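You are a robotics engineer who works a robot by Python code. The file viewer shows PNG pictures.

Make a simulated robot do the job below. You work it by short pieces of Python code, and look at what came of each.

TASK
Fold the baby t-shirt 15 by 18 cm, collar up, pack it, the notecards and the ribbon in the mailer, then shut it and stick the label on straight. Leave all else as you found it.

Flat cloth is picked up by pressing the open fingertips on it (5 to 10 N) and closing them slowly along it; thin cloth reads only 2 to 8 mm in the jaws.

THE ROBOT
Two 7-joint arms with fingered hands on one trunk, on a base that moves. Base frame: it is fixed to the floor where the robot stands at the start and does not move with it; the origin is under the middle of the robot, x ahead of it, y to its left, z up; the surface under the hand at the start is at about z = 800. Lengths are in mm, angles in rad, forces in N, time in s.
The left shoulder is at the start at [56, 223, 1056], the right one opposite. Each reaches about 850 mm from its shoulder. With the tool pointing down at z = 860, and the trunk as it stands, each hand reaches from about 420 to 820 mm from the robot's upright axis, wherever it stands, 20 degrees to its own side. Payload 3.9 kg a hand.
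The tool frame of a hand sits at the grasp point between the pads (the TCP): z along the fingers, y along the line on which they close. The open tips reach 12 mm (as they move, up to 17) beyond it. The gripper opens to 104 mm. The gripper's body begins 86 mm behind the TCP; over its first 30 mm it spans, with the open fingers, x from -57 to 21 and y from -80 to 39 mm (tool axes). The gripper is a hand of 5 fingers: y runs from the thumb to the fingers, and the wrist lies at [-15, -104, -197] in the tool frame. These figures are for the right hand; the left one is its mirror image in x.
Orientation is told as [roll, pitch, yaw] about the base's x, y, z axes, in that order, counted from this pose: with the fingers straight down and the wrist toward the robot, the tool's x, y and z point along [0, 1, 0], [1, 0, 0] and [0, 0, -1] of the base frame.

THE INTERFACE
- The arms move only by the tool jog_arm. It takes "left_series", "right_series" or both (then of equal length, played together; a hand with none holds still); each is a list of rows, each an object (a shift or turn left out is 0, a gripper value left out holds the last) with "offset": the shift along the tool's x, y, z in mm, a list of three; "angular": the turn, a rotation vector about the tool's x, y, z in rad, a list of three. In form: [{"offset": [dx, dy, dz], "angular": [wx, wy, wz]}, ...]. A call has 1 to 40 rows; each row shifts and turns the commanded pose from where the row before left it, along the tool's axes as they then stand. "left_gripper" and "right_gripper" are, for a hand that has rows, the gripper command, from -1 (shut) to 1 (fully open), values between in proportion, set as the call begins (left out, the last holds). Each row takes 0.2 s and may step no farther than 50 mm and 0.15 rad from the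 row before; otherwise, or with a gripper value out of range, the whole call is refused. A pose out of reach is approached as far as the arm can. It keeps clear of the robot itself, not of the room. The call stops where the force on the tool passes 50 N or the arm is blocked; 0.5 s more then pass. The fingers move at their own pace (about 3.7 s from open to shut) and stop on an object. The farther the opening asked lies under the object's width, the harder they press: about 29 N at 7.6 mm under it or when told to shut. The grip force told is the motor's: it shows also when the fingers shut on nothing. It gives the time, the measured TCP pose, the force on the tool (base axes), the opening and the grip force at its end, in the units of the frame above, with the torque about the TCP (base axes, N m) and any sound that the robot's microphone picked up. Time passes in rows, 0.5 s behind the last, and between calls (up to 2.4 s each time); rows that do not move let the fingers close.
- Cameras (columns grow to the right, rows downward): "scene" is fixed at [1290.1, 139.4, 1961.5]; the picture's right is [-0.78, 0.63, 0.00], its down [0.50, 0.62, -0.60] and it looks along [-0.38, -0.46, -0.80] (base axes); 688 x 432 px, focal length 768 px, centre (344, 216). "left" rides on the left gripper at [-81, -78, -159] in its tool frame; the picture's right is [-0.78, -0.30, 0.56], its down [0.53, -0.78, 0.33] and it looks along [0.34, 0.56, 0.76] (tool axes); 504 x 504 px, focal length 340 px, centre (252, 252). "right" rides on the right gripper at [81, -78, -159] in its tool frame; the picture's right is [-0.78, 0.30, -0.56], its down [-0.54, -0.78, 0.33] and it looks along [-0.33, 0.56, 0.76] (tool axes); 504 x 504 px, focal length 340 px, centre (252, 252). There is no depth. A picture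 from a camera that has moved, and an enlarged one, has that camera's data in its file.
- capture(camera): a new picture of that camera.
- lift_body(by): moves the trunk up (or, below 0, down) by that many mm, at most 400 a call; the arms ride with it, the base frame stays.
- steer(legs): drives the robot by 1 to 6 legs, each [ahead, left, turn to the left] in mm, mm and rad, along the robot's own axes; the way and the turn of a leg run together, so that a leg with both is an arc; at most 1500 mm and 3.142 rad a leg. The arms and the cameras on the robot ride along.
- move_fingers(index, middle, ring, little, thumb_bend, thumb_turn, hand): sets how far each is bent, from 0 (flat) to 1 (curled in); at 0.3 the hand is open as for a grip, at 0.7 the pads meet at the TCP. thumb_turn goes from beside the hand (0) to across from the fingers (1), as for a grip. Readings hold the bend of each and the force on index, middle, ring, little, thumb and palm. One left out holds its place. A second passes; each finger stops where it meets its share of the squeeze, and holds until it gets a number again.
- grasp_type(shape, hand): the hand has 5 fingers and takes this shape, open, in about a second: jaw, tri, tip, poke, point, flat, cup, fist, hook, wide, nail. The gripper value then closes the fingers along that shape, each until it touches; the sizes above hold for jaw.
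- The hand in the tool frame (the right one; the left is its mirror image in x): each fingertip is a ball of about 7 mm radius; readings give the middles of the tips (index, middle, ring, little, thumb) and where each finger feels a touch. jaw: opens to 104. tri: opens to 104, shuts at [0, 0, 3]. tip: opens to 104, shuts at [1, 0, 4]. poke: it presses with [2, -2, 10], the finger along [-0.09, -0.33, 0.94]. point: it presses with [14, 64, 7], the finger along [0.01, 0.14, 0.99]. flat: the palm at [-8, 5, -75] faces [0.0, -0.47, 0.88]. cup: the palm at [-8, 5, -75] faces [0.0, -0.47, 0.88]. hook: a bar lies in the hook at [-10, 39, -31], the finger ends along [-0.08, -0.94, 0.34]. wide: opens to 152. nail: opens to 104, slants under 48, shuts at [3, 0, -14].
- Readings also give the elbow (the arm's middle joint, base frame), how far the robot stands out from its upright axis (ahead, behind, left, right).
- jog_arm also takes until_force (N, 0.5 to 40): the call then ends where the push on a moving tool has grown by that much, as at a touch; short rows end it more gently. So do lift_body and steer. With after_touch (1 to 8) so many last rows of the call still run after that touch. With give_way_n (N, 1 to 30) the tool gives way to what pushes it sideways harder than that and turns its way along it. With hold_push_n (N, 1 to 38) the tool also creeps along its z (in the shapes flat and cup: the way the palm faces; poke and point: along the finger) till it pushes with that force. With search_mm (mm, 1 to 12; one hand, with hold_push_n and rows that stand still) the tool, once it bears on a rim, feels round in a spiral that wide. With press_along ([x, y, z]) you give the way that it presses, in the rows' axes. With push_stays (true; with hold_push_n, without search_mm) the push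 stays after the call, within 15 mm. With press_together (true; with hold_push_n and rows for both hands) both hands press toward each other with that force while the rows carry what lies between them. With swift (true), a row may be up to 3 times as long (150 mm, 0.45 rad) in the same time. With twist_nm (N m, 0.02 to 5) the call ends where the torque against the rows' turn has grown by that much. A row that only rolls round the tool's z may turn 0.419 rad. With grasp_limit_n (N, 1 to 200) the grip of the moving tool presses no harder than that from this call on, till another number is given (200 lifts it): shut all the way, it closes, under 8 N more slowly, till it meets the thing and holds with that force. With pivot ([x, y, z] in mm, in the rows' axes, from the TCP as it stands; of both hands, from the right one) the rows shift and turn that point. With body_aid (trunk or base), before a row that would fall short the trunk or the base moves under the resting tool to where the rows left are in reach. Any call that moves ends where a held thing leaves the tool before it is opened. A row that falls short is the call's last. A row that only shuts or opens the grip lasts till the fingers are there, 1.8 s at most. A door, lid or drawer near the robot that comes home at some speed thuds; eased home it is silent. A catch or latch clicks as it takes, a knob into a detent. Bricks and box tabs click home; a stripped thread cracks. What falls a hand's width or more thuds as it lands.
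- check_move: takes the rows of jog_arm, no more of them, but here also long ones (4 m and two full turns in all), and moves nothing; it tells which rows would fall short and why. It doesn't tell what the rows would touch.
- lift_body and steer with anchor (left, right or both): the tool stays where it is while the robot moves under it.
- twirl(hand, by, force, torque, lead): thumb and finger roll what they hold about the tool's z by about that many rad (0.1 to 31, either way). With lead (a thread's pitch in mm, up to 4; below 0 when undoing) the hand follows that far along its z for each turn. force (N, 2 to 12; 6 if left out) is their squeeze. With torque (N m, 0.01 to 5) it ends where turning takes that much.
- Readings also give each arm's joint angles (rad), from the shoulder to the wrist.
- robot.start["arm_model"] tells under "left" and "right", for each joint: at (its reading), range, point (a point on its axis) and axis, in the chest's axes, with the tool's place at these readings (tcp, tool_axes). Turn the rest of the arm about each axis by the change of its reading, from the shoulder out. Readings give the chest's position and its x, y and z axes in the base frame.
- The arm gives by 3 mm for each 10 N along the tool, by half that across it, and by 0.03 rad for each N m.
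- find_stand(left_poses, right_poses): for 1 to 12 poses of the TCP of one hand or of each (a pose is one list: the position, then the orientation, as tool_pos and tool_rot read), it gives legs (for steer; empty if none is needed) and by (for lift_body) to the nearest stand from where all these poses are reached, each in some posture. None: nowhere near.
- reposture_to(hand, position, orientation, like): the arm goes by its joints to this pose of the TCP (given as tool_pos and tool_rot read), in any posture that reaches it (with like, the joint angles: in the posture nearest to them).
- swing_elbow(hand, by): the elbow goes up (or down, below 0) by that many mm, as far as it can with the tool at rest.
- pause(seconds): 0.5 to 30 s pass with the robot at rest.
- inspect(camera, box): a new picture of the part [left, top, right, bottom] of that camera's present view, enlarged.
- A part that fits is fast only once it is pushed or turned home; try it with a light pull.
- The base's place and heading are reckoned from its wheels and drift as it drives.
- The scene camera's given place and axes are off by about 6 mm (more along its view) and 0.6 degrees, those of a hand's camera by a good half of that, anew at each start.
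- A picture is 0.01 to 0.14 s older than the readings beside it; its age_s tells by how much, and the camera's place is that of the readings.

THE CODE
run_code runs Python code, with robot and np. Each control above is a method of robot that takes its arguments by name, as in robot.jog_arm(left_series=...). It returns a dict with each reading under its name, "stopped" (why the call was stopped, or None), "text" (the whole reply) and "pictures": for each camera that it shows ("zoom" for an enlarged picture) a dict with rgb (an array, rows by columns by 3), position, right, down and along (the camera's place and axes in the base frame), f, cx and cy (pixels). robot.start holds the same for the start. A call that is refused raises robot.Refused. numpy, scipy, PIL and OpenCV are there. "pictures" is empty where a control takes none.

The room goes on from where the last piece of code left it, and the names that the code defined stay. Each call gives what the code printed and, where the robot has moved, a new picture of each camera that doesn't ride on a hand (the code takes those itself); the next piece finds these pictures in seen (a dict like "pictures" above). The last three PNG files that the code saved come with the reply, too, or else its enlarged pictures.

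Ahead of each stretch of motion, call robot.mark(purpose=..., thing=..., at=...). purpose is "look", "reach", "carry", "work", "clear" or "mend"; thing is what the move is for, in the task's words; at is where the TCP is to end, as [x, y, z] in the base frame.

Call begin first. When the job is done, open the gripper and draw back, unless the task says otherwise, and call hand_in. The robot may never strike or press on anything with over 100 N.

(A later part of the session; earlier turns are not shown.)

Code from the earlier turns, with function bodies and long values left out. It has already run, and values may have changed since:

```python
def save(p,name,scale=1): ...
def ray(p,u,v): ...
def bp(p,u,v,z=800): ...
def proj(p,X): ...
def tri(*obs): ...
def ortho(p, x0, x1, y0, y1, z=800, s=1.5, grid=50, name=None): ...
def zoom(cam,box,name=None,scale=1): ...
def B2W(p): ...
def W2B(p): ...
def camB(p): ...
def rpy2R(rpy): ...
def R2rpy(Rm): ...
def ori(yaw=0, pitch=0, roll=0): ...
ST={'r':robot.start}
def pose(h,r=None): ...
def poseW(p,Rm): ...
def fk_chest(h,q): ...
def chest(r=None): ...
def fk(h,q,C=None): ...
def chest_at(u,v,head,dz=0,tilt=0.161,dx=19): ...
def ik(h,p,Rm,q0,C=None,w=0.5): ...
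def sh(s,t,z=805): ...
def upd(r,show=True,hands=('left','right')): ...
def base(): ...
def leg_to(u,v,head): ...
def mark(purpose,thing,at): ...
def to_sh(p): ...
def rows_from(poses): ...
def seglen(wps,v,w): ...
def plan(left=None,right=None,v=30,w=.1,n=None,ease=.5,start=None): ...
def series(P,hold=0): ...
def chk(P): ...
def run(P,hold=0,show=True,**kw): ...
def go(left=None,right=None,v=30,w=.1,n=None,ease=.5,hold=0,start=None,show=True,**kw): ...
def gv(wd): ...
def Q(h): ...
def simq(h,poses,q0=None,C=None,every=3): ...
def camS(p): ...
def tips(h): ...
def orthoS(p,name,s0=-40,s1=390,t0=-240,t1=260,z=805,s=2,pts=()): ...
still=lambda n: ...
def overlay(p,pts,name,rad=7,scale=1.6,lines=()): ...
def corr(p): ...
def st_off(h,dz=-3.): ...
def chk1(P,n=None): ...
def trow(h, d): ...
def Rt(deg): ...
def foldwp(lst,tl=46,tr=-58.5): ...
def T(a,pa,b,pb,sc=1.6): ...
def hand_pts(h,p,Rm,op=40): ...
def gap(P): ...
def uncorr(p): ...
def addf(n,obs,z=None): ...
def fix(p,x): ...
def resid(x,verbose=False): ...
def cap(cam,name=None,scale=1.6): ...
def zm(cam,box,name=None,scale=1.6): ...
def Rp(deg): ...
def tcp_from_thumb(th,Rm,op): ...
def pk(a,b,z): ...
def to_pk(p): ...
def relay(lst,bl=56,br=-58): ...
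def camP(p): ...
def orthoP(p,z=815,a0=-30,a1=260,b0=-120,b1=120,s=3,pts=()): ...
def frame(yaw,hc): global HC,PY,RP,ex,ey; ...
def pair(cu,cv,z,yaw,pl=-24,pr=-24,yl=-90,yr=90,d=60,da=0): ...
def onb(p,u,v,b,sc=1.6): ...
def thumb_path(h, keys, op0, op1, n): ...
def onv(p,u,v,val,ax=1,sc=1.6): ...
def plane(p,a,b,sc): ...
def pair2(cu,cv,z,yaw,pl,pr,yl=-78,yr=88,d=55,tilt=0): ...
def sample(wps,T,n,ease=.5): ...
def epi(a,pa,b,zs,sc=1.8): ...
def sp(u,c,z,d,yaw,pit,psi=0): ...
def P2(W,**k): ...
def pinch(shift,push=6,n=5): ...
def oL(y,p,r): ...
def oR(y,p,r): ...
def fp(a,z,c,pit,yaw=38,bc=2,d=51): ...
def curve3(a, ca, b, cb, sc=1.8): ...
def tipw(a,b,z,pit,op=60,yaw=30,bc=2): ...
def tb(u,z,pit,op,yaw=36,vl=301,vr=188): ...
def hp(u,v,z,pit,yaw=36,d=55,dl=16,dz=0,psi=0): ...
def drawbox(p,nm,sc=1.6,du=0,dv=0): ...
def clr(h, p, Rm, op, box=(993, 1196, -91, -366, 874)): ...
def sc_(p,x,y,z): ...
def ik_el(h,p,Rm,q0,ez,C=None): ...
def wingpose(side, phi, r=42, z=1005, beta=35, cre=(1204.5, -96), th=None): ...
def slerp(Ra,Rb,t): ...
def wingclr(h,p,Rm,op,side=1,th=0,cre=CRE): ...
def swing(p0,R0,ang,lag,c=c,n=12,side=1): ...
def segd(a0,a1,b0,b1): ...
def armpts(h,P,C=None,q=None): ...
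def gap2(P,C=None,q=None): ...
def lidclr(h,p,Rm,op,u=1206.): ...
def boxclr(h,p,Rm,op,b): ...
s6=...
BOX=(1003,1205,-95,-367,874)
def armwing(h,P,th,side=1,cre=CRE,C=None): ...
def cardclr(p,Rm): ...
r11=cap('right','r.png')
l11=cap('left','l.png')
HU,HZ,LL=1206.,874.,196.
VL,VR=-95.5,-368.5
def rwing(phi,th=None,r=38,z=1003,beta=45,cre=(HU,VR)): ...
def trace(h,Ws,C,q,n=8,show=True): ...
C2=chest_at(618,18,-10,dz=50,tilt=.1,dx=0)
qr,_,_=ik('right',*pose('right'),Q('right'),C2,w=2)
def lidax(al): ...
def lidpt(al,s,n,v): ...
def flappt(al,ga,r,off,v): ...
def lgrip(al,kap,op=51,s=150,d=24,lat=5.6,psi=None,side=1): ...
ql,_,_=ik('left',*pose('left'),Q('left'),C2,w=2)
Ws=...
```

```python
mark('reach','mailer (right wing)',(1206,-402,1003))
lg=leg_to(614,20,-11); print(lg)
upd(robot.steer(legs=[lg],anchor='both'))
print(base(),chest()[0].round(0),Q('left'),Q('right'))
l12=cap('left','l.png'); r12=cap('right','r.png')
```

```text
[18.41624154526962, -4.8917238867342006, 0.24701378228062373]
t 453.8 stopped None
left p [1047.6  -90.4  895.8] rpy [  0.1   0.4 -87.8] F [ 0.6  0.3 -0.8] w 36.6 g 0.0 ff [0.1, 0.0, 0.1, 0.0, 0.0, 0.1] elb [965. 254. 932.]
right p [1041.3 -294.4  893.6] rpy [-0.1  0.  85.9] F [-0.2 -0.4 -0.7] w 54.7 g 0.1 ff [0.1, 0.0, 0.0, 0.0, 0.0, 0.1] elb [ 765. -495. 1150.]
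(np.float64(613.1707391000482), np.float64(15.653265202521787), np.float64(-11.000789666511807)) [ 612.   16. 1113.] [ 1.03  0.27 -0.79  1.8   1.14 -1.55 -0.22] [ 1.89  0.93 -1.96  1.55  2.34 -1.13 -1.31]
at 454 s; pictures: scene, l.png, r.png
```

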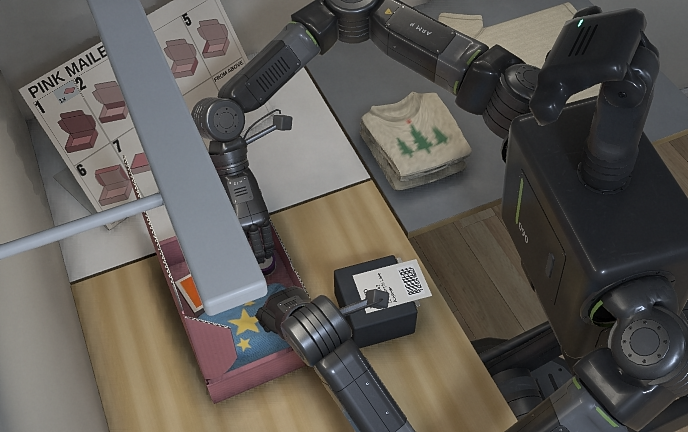

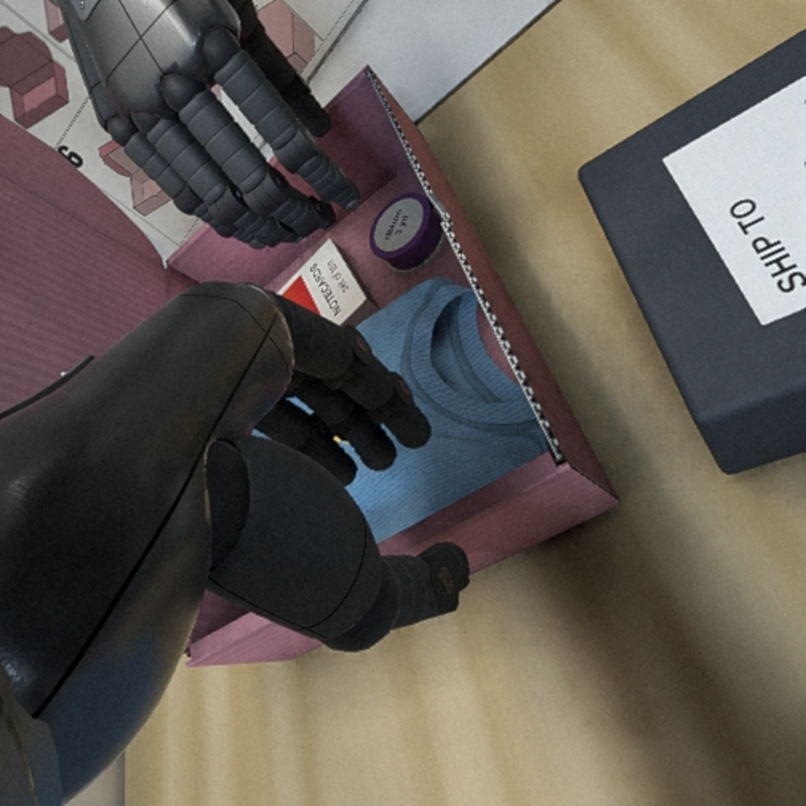

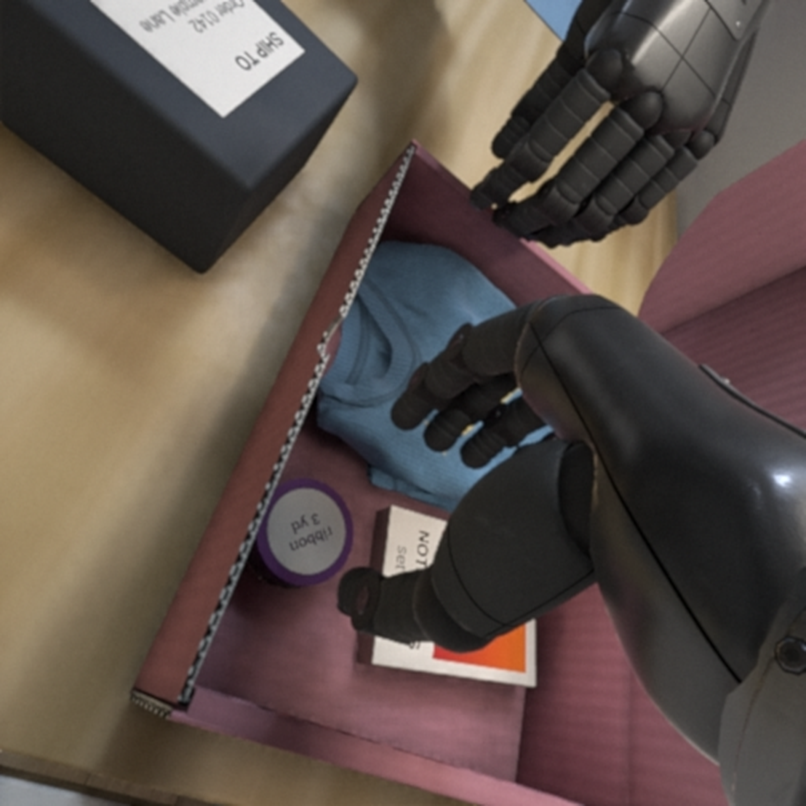

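```python
O_wall=ori(-90,0)
mark('work','baby t-shirt (ease it off the wall)',(1068,-97,832))
go(left=[((1064,-89,875),O_wall),((1068,-88,846),O_wall)],v=20)
upd(robot.jog_arm(left_series=still(3),hold_push_n=2),hands=('left',))
print(tips('left').round(0))
za2=zm('right',[200,120,360,280],'r.png'); l13=cap('left','l.png')
```

```text
t 455.4 stopped None
left p [1068.4  -87.3  846.5] rpy [  0.1  -0.1 -90. ] F [ 0.8  0.3 -0.4] w 36.6 g 0.0 ff [0.0, 0.0, 0.1, 0.0, 0.1, 0.1] elb [953. 262. 915.]
  | left joints allow a turn about the tool's z of: [2.618, -1.571]
t 456.4 stopped None
left p [1067.5  -87.1  843.5] rpy [  0.1  -0.1 -90. ] F [ 0.7  0.3 -0.7] w 36.6 g 0.1 ff [0.0, 0.0, 0.1, 0.0, 0.0, 0.0] elb [952. 262. 914.]
  | left joints allow a turn about the tool's z of: [2.618, -1.571]
[[1062. -112.  840.]
 [1078. -112.  840.]
 [1095. -113.  844.]
 [1110. -115.  855.]
 [1068.  -61.  841.]]
at 456 s; pictures: scene, r.png, l.png
```

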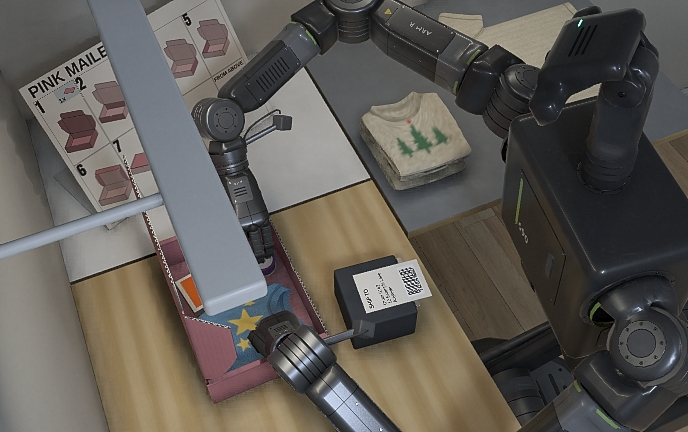

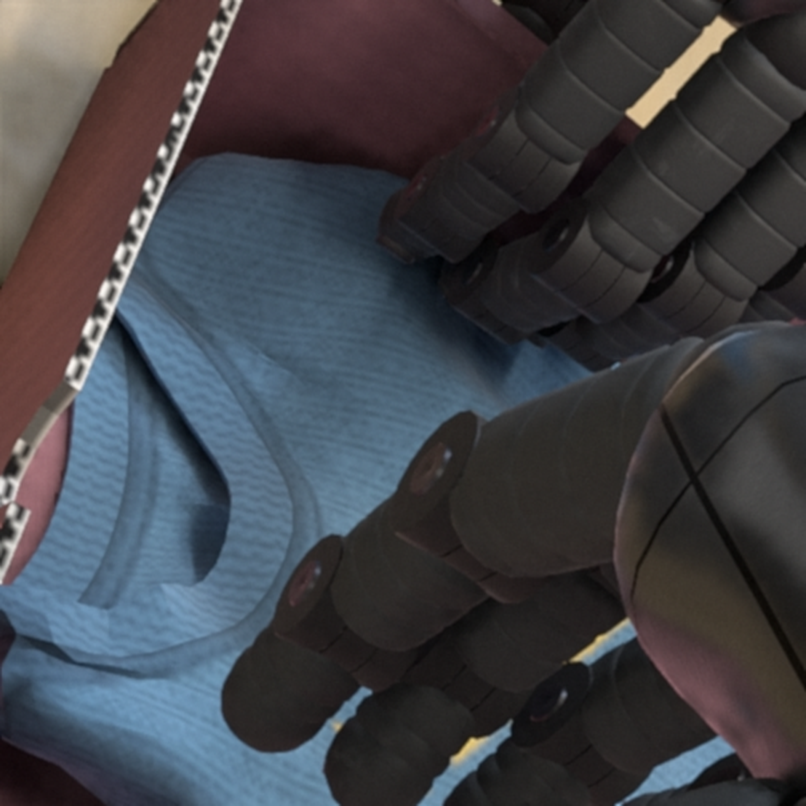

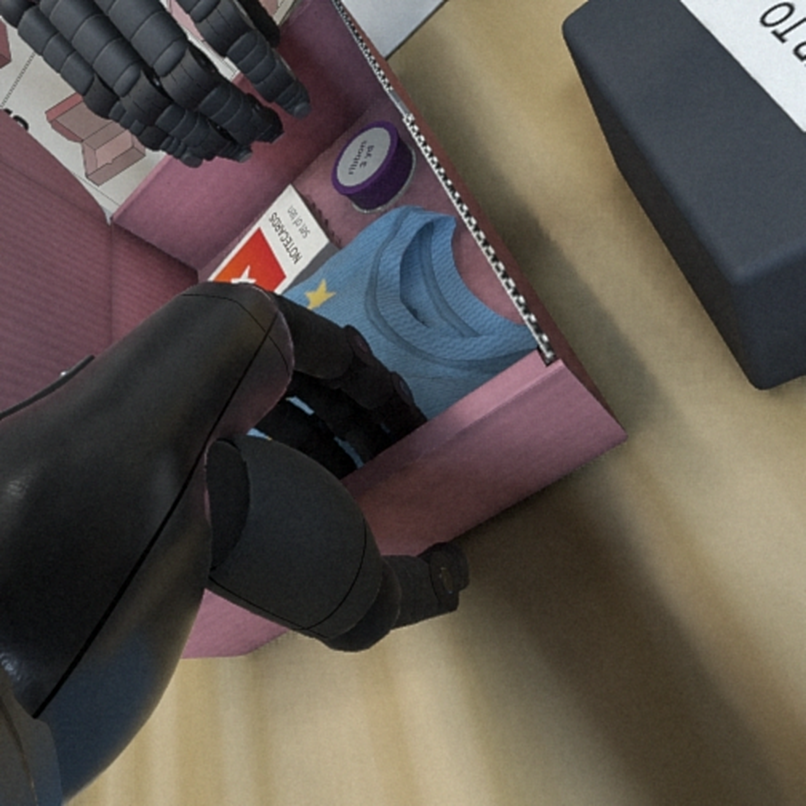

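```python
r=go(left=[((1068,-87,829),O_wall)],n=4,ease=0,until_force=2.5)
z_=pose('left')[0][2]
r=go(left=[((1068,-98,z_),O_wall)],n=3,ease=0.3)
za3=zm('right',[200,120,360,280],'r.png'); l14=cap('left','l.png')
```

```text
t 457.6 stopped None
left p [1068.1  -86.8  828.8] rpy [  0.1  -0.1 -90. ] F [ 0.4 -0.1  0.2] w 36.6 g 0.1 ff [0.0, 0.0, 0.1, 0.0, 0.0, 0.1] elb [947. 264. 908.]
  | left joints allow a turn about the tool's z of: [2.618, -1.571]
t 458.6 stopped None
left p [1068.5  -98.7  829. ] rpy [ -0.4   0.2 -90. ] F [ 0.7  0.6 -0.7] w 36.6 g 0.1 ff [0.0, 0.0, 0.1, 0.0, 0.1, 0.0] elb [950. 253. 911.]
  | left joints allow a turn about the tool's z of: [2.618, -1.571]
at 459 s; pictures: scene, r.png, l.png
```

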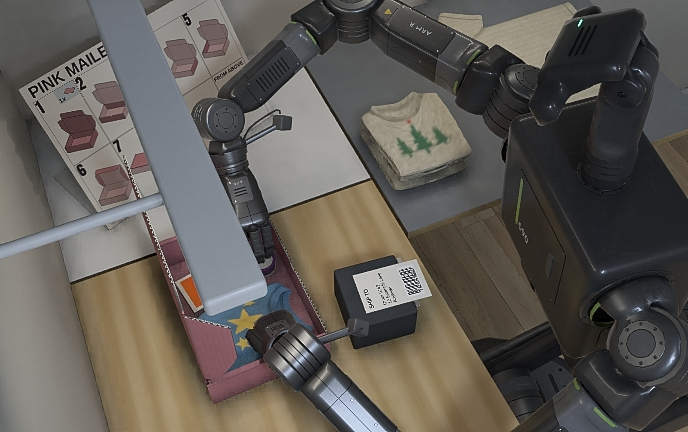

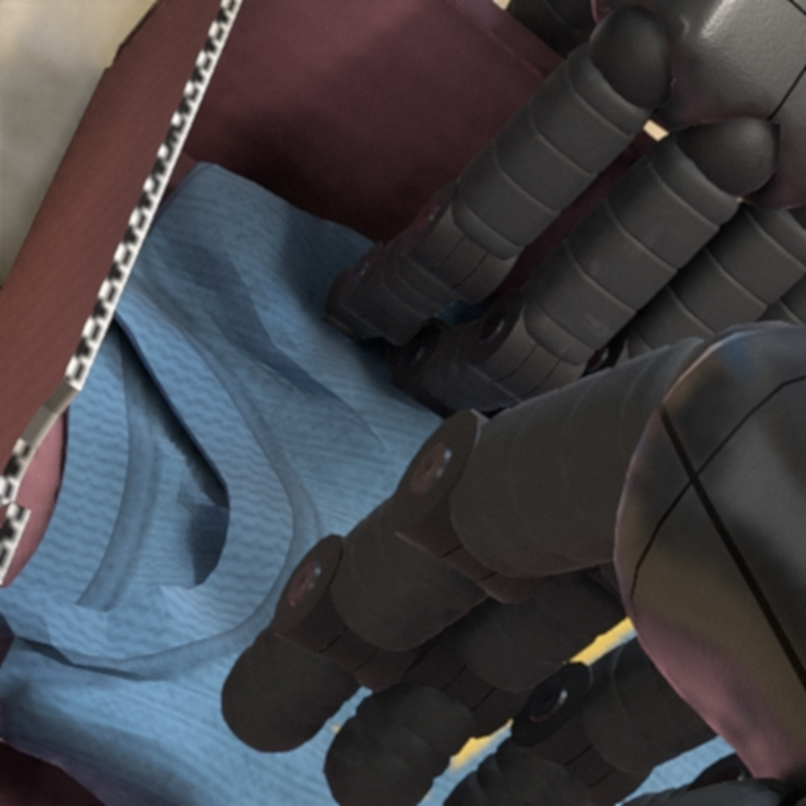

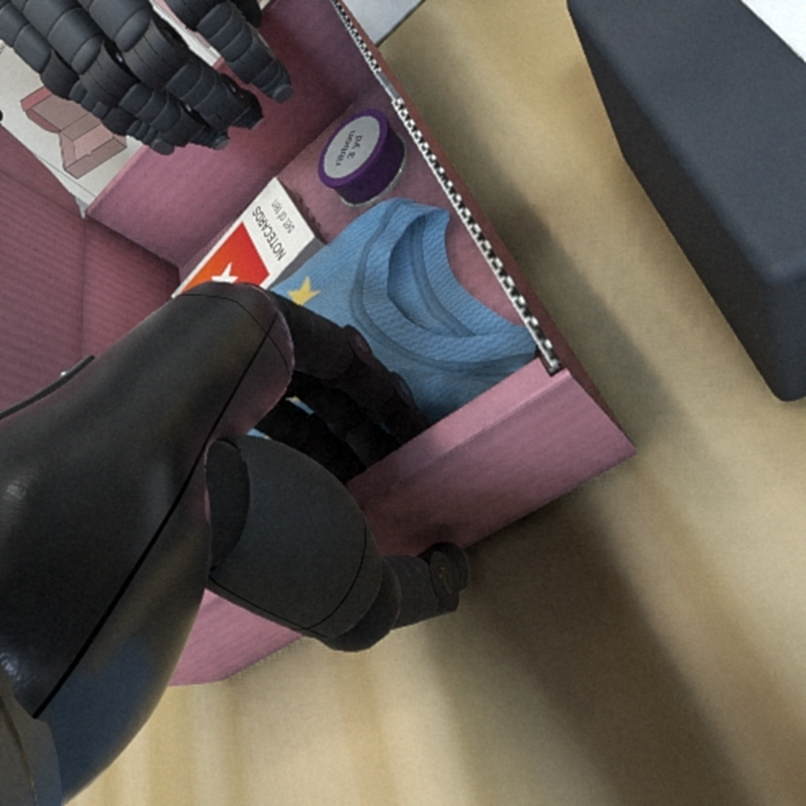

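```python
mark('reach','mailer (hold it steady)',(1062,-91,860))
go(left=[((1068,-97,846),O_wall),((1062,-91,860),O_wall)],n=4)
za4=zm('right',[200,120,360,280],'r.png')
upd(robot.jog_arm(left_series=still(3),left_gripper=-1,grasp_limit_n=14),hands=('left',))
print(tips('left').round(0))
l15=cap('left','l.png')
pre=rwing(15,0,r=86,beta=55)
pr,Rr=pose('right')
Wr=[((1062,-335,935),slerp(Rr,pre[1],.25)),((1130,-435,985),slerp(Rr,pre[1],.7)),((1185,-462,1001),slerp(Rr,pre[1],.95)),pre]
P=plan(right=Wr,v=30,w=.11); print(len(P['right']))
print('wing',[round(wingclr('right',p,Rm,50,side=-1,th=0,cre=(HU,VR))) for p,Rm in P['right']])
print('box',[int(clr('right',p,Rm,55,BOX)[[0,3]].min()) for p,Rm in P['right']])
print(gap2(P).min()); chk1(P); simq('right',P['right'],every=4)
```

```text
t 459.8 stopped None
left p [1062.   -90.3  859.7] rpy [  0.    0.1 -90. ] F [ 0.7  0.1 -0.8] w 36.6 g 0.1 ff [0.1, 0.1, 0.0, 0.1, 0.0, 0.0] elb [957. 258. 920.]
  | left joints allow a turn about the tool's z of: [2.618, -1.571]
t 462.2 stopped None
left p [1061.7  -91.   859.8] rpy [  0.1   0.1 -90.3] F [ 0.8 -1.  -0.1] w 2.6 g 14.0 ff [5.9, 4.5, 2.5, 1.9, 14.1, 0.1] elb [957. 257. 920.]
  | left joints allow a turn about the tool's z of: [2.618, -1.571]
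[[1054.  -97.  857.]
 [1073.  -97.  856.]
 [1089.  -98.  858.]
 [1104.  -95.  872.]
 [1061.  -77.  857.]]
18
wing [114, 117, 111, 102, 87, 73, 62, 50, 39, 30, 29, 24, 19, 20, 21, 26, 25, 15]
box [31, 31, 32, 35, 40, 47, 56, 66, 75, 86, 100, 112, 122, 129, 134, 138, 138, 136]
73
check: every row is in reach
right 0 [1041. -295.  894.] [ 1.88  0.93 -1.95  1.54  2.35 -1.13 -1.32] 0.0 0.0 elb [ 767. -494. 1149.] wr [1049. -400. 1091.]
right 4 [1056. -324.  926.] [ 1.92  0.99 -1.95  1.47  2.43 -1.11 -1.12] 0.0 0.0 elb [ 746. -504. 1153.] wr [1041. -448. 1111.]
right 8 [1090. -385.  962.] [ 1.96  1.04 -1.97  1.3   2.52 -1.06 -0.82] 0.0 0.0 elb [ 731. -510. 1156.] wr [1033. -520. 1130.]
right 12 [1139. -442.  989.] [ 2.    1.   -2.03  1.1   2.56 -0.95 -0.45] 0.0 0.0 elb [ 740. -505. 1164.] wr [1037. -565. 1145.]
right 16 [1191. -461. 1002.] [ 2.03  0.89 -2.13  0.99  2.54 -0.81 -0.06] 0.0 0.0 elb [ 767. -488. 1178.] wr [1061. -560. 1155.]
right 17 [1206. -454. 1003.] [ 2.03  0.85 -2.15  0.96  2.54 -0.78  0.02] 0.0 0.0 elb [ 778. -481. 1181.] wr [1073. -549. 1156.]
at 462 s; pictures: scene, r.png, l.png
```

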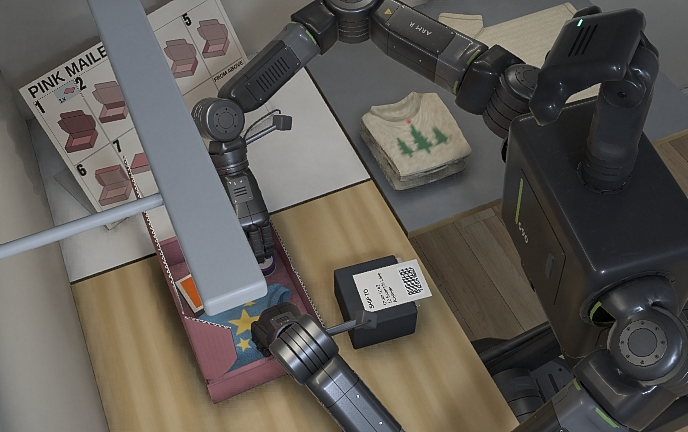

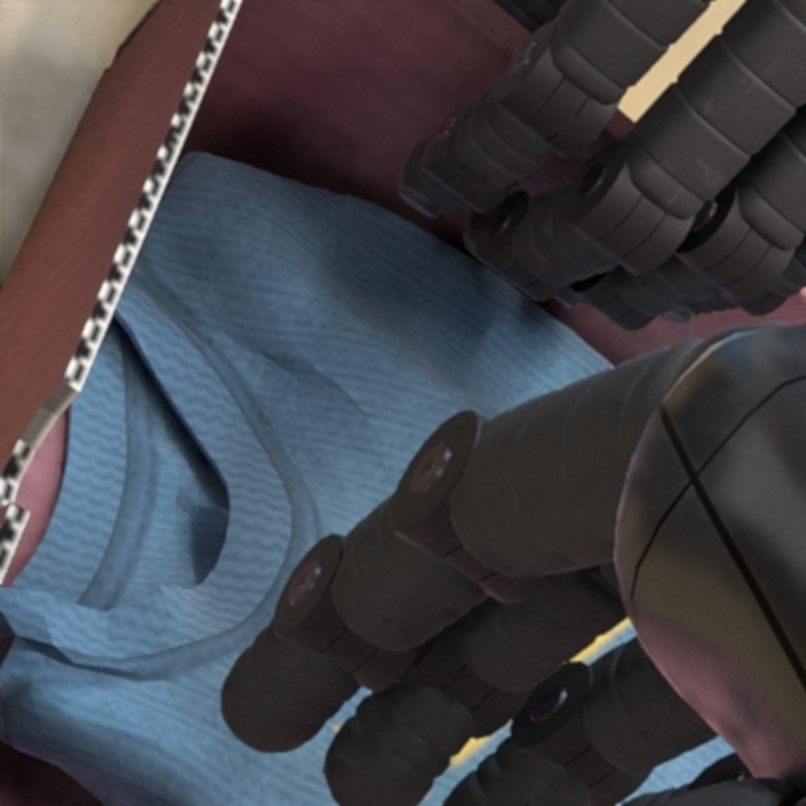

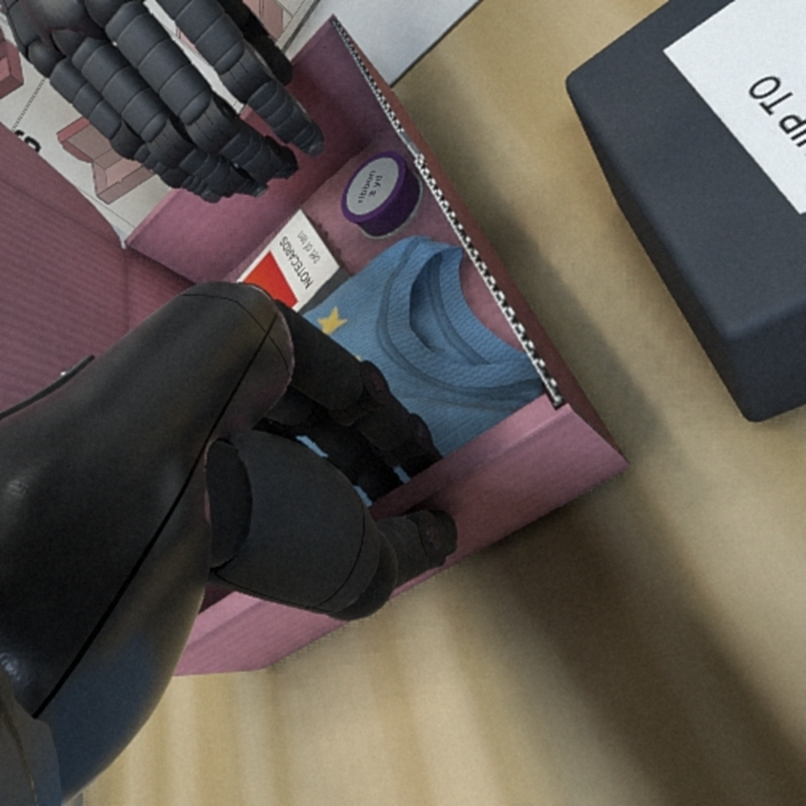

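```python
print('corner',sc_(l15,628,463,801).round(1),sc_(l11,618,498,801).round(1),'far',sc_(l15,333,17,874).round(1),sc_(l11,368,69,874).round(1))
mark('work','mailer (hold it steady)',(1062,-91,858))
upd(robot.jog_arm(left_series=still(3),hold_push_n=7,push_stays=True),hands=('left',))
mark('reach','mailer (right wing)',pre[0])
P=plan(right=Wr,v=30,w=.11)
run(P,right_gripper=gv(46))
print(tips('right').round(0),Q('right'))
r16=cap('right','r.png'); s16=cap('scene','a.png'); l16=cap('left','l.png')
```

```text
corner [1002.  -86.  801.] [1002.  -87.  801.] far [1004. -367.  874.] [1003. -369.  874.]
t 463.0 stopped None
left p [1061.8  -91.3  859.1] rpy [  0.3  -0.1 -90.3] F [-0.2  0.4  8.5] w 2.9 g 13.9 ff [6.0, 4.8, 2.6, 2.2, 16.1, 0.1] elb [957. 258. 920.]
  | left joints allow a turn about the tool's z of: [2.618, -1.571]
t 467.0 stopped None
right p [1206.4 -454.8 1002.6] rpy [ 35.1  -0.1 -15.1] F [-1.9  2.  -2.7] w 46.6 g 0.0 ff [0.0, 0.0, 0.0, 0.1, 0.1, 0.0] elb [ 774. -486. 1166.]
  | right joints allow a turn about the tool's z of: [1.396, -0.698]
[[1236. -456. 1002.]
 [1233. -469.  994.]
 [1231. -484.  987.]
 [1227. -504.  988.]
 [1177. -445. 1000.]] [ 1.96  0.88 -1.98  0.97  2.37 -0.82  0.1 ]
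at 467 s; pictures: scene, r.png, a.png, l.png
```

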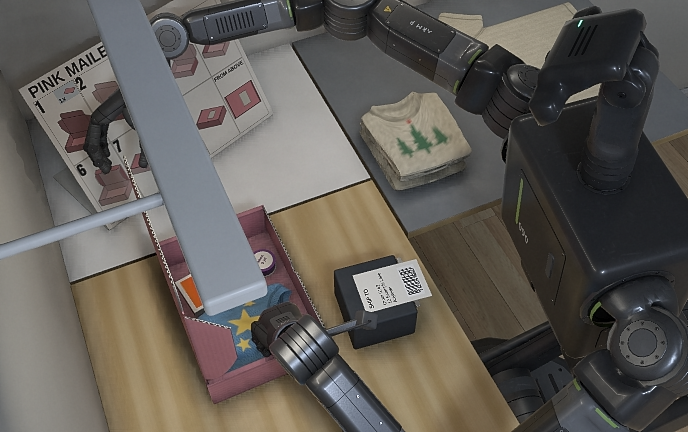

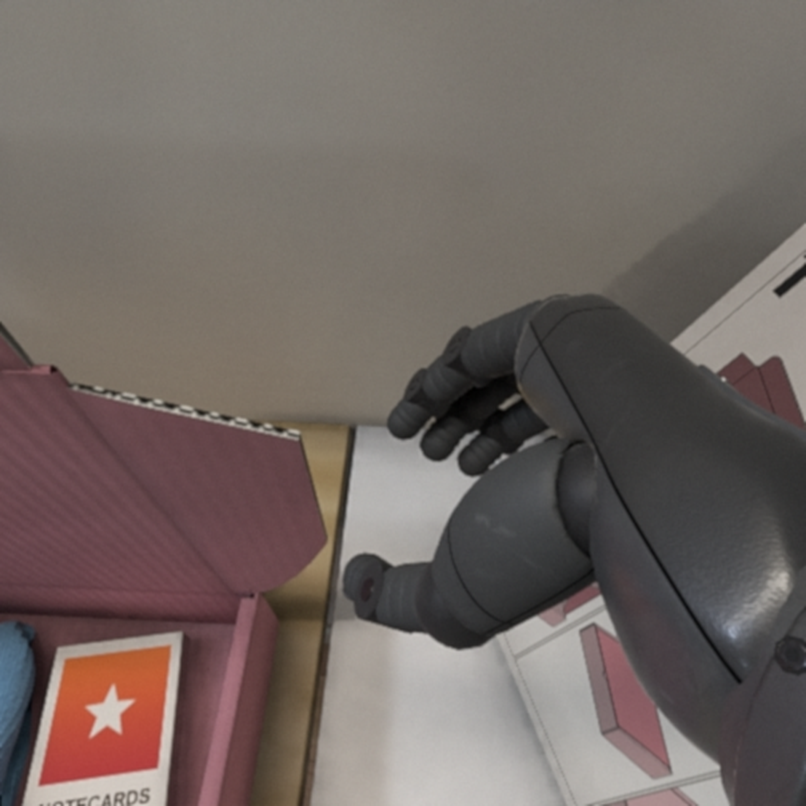

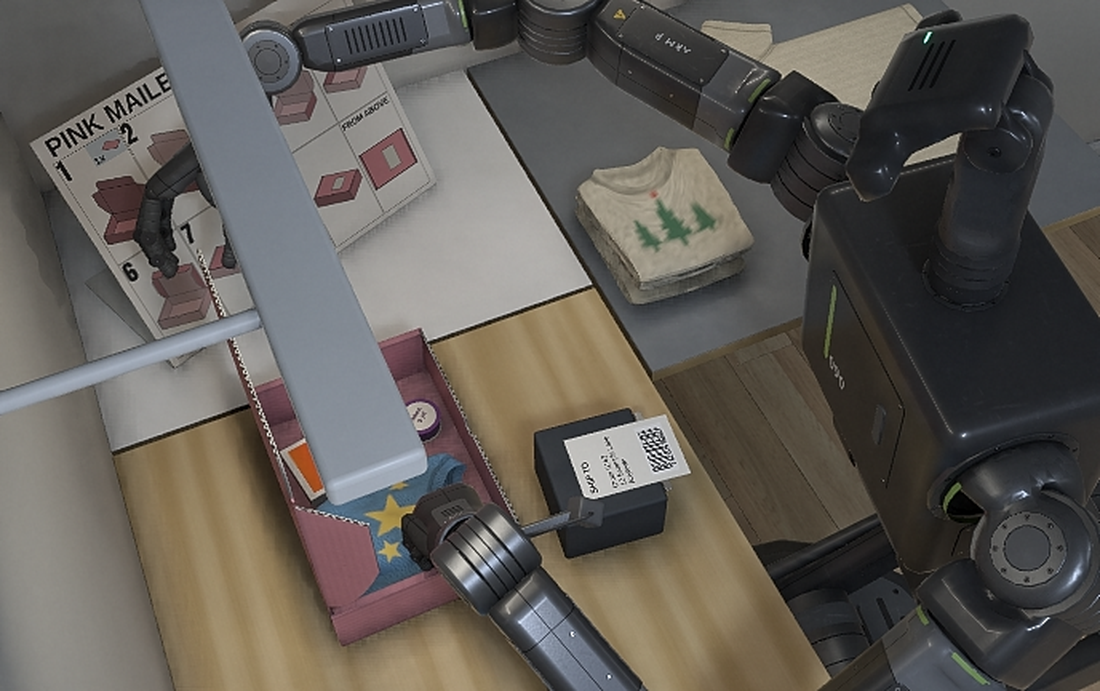

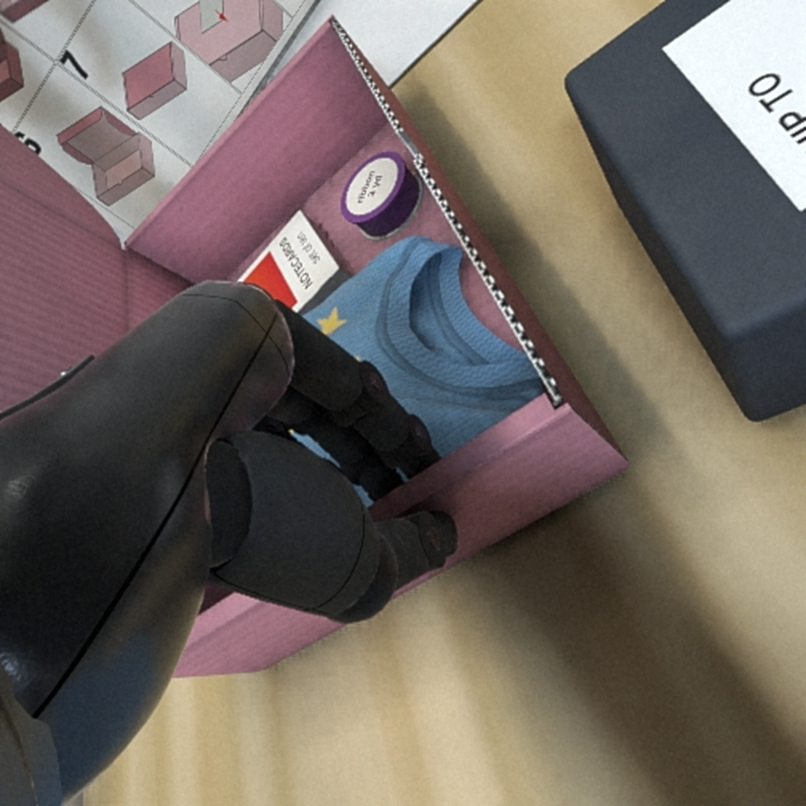

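```python
for nm,(x,y) in dict(lidcorner=(50,368),crease_mid=(135,490),crease_low=(228,590),top=(75,388),corner=(299,436),c2=(326,540),end=(262,592)).items(): print(nm,onv(r16,x,y,1205,0).round(1))
print('wall rim back',sc_(r16,241,598,874).round(1),sc_(r16,262,594,874).round(1),'lid corner at z1070',sc_(r16,50,368,1070).round(1),'wing corner tri',T(r16,(299,434),s16,(198,248)))
```

```text
lidcorner [1205.  -363.9 1070.7]
crease_mid [1205.  -359.  1001.4]
crease_low [1205.  -363.6  884.2]
top [1205.  -366.4 1062.4]
corner [1205.  -424.1 1043.1]
c2 [1205. -424.  962.]
end [1205.  -381.7  883.6]
wall rim back [1204. -368.  874.] [1207. -380.  874.] lid corner at z1070 [1206. -363. 1070.] wing corner tri (array([1205.87, -420.63, 1035.12]), [np.float64(4.528680753838367), np.float64(4.52868075383846)])
at 467 s; pictures: none, as the robot has not moved
```

```python
VR=-363.5; HU=1206.
g=rwing(8,0,r=34,beta=55,z=1000,cre=(1205.5,VR))
P=plan(right=[g],n=5)
if chk1(P):
    mark('reach','mailer (right wing)',g[0])
    run(P,right_gripper=gv(24))
    upd(robot.jog_arm(right_series=still(3),right_gripper=-1,grasp_limit_n=15),hands=('right',))
    print(tips('right').round(0),ST['r']['right_ft_torque'])
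    p0,R0=pose('right')
    Wsw=swing(p0,R0,112,12,c=np.array([1205.5,VR,0]),side=-1)
    P=plan(right=Wsw,w=.1,ease=.3); print(len(P['right']),gap2(P).min()); chk1(P); simq('right',P['right'],every=4)
    print([round(lidclr('right',p,Rm,6)) for p,Rm in P['right']])
r17=cap('right','r.png')
```

```text
check: every row is in reach
t 469.2 stopped None
right p [1206.1 -396.3 1001.3] rpy [34.8  0.1 -8.1] F [-1.9  1.8 -2.4] w 24.2 g 0.0 ff [0.0, 0.1, 0.0, 0.0, 0.0, 0.0] elb [ 782. -480. 1171.]
  | right joints allow a turn about the tool's z of: [1.571, -0.698]
t 471.0 stopped None
right p [1206.2 -395.8 1001.3] rpy [34.7  0.  -7.9] F [-2.   2.6 -2.7] w 0.0 g 15.2 ff [7.4, 4.6, 1.9, 0.0, 13.6, 0.0] elb [ 782. -480. 1171.]
  | right joints allow a turn about the tool's z of: [1.571, -0.698]
[[1212. -390. 1001.]
 [1212. -403.  991.]
 [1212. -419.  986.]
 [1202. -437.  987.]
 [1200. -393.  998.]] [-0.13, -0.49, -0.21]
19 133
check: every row is in reach
right 0 [1206. -396. 1001.] [ 1.96  0.85 -1.98  1.06  2.39 -0.81  0.08] 0.0 0.0 elb [ 784. -479. 1170.] wr [1086. -505. 1155.]
right 4 [1194. -394. 1001.] [ 2.26  0.88 -2.38  1.42  2.04 -0.46  0.81] 0.0 0.0 elb [ 750. -483. 1222.] wr [1044. -457. 1155.]
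right 8 [1182. -385. 1001.] [ 2.41  0.8  -2.52  1.69  1.2  -0.62  2.04] 0.0 0.0 elb [ 747. -466. 1259.] wr [1019. -381. 1155.]
right 12 [1174. -371. 1001.] [ 2.39  0.62 -2.48  1.76  1.14 -1.03  2.6 ] 0.0 0.0 elb [ 785. -427. 1280.] wr [1029. -298. 1155.]
right 16 [1174. -357. 1001.] [ 2.33  0.41 -2.43  1.63  1.34 -1.33  2.86] 0.0 0.0 elb [ 832. -373. 1286.] wr [1067. -235. 1155.]
right 18 [1175. -352. 1001.] [ 2.29  0.34 -2.41  1.53  1.43 -1.43  2.94] 0.0 0.0 elb [ 850. -351. 1281.] wr [1089. -214. 1155.]
[15, 15, 15, 15, 16, 16, 17, 17, 18, 19, 20, 21, 21, 22, 23, 22, 20, 19, 17]
at 471 s; pictures: scene, r.png
```

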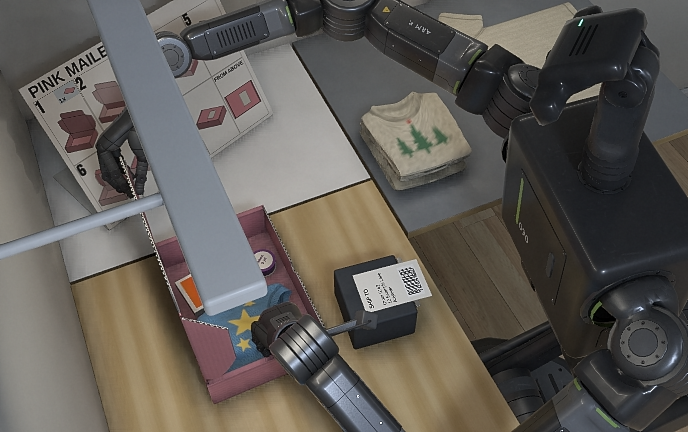

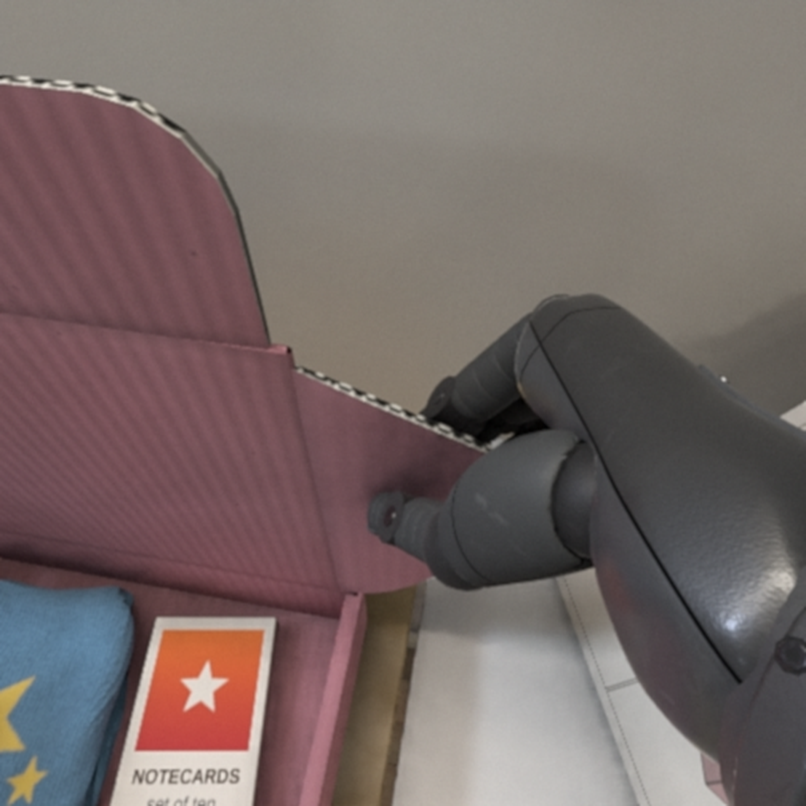

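```python
mark('work','mailer (fold the right wing in)',Wsw[-1][0])
run(P,hold=0,until_force=14)
upd(ST['r'],hands=('left',))
print(tips('right').round(0),ST['r']['right_ft_torque'],Q('right'))
r18=cap('right','r.png'); s18=cap('scene','a.png')
```

```text
t 475.1 stopped None
right p [1175.5 -353.1 1002.1] rpy [  34.7   -0.2 -107.8] F [-0.6 -2.1  0.1] w 0.0 g 15.6 ff [8.2, 4.5, 2.7, 0.0, 13.4, 0.1] elb [ 854. -395. 1221.]
  | right joints allow a turn about the tool's z of: [0.349, -2.269]
t 475.1 stopped None
left p [1061.5  -91.   859.1] rpy [  0.1   0.  -90.3] F [-0.5  1.8  6.7] w 2.6 g 13.7 ff [4.3, 5.4, 1.9, 1.9, 15.5, 0.0] elb [957. 257. 919.]
  | right joints allow a turn about the tool's z of: [0.349, -2.269]
[[1181. -361. 1002.]
 [1167. -359.  992.]
 [1151. -353.  987.]
 [1136. -342.  988.]
 [1179. -347.  999.]] [-0.07, -0.19, 0.12] [ 2.08  0.48 -2.05  1.53  1.18 -1.7   2.86]
at 475 s; pictures: scene, r.png, a.png
```

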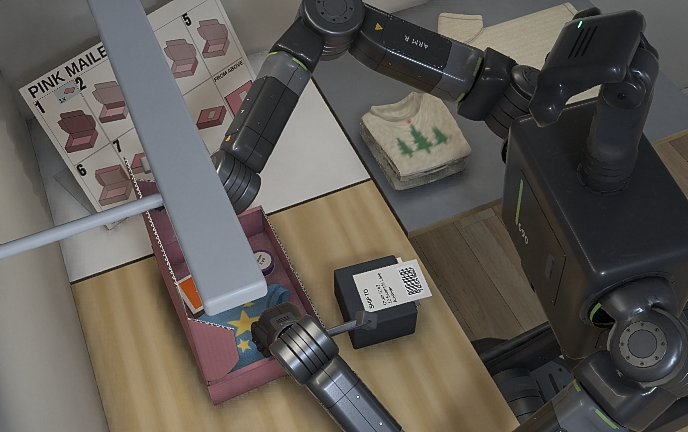

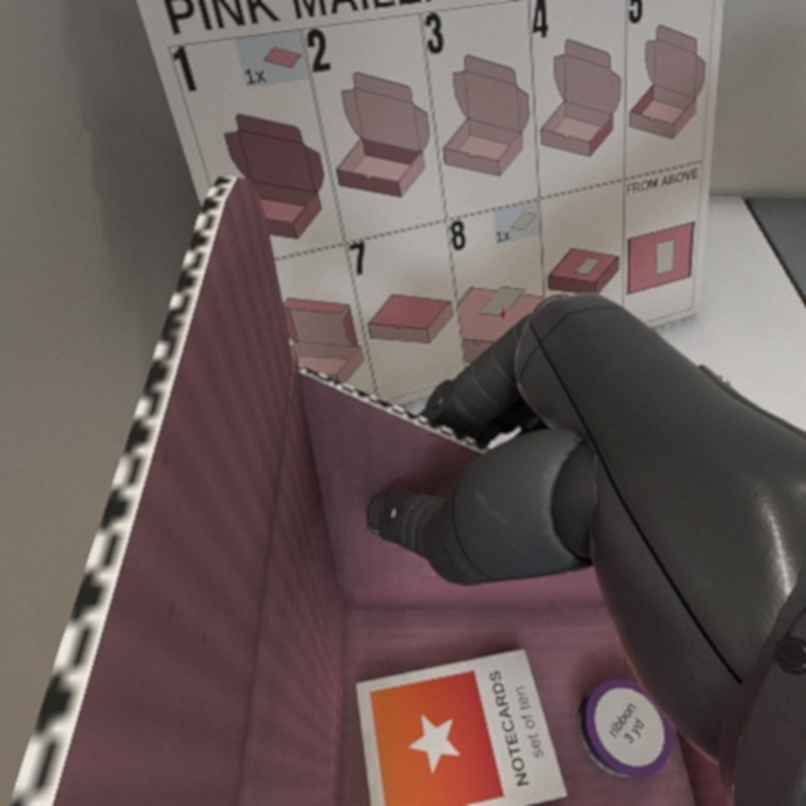

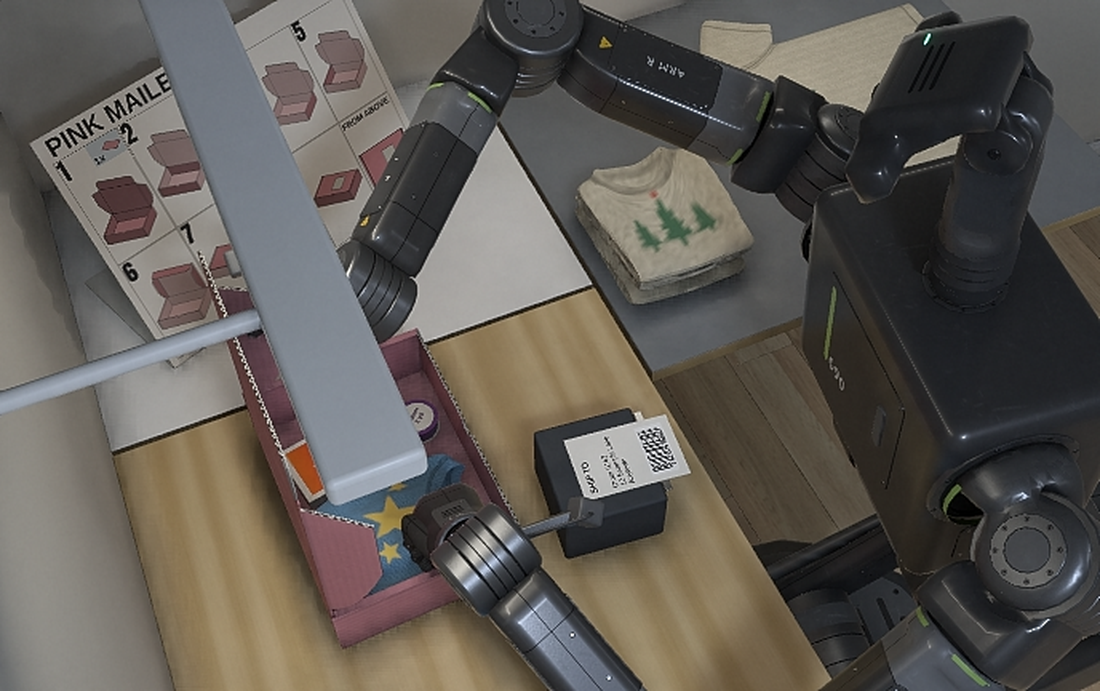

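```python
p0,R0=pose('right')
cre=(1205.5,VR)
pf=(np.array([1196,-245,1156.]),ori(0,-15))
seg1=[rwing(106,107,r=35,z=1002,beta=55,cre=cre),rwing(103,103,r=38,z=1003,beta=55,cre=cre),rwing(100,98,r=43,z=1005,beta=55,cre=cre),rwing(96,94,r=51,z=1008,beta=55,cre=cre),rwing(92,90,r=63,z=1013,beta=56,cre=cre)]
w1=rwing(80,88,r=95,z=1035,beta=60,cre=cre)
Wr=[w1,((1105,-325,1095),slerp(w1[1],pf[1],.45)),((1145,-268,1158),slerp(w1[1],pf[1],.85)),pf]
P={'right':seg1+plan(right=Wr,start={'right':seg1[-1]},v=28,w=.1,ease=.3)['right']}
print(len(P['right']),'lid',[round(lidclr('right',p,Rm,44,u=1203)) for p,Rm in P['right']],gap2(P).min())
lc=min(lidclr('right',p,Rm,44,u=1203) for p,Rm in P['right'][4:])
if chk1(P) and lc>5:
    mark('reach','mailer (tuck flap)',pf[0])
    run(P,right_gripper=gv(46))
    print(tips('right').round(0),Q('right'))
    r19=cap('right','r.png'); s19=cap('scene','a.png'); l19=cap('left','l.png')
```

```text
23 lid [13, 18, 25, 35, 49, 49, 64, 77, 81, 79, 76, 73, 71, 69, 67, 63, 55, 48, 42, 36, 28, 21, 13] 135
check: every row is in reach
t 480.2 stopped None
right p [1203.7 -244.7 1155.9] rpy [  0.2 -14.7  -2.2] F [-0.3  0.1 -0.1] w 47.8 g 0.1 ff [0.0, 0.0, 0.0, 0.0, 0.1, 0.1] elb [ 799. -416. 1277.]
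  | right joints allow a turn about the tool's z of: [1.92, -1.571]
[[1234. -240. 1159.]
 [1234. -257. 1160.]
 [1232. -274. 1163.]
 [1232. -289. 1176.]
 [1174. -244. 1145.]] [ 2.33  0.59 -1.9   1.48  1.48 -1.    0.83]
at 480 s; pictures: scene, r.png, a.png, l.png
```

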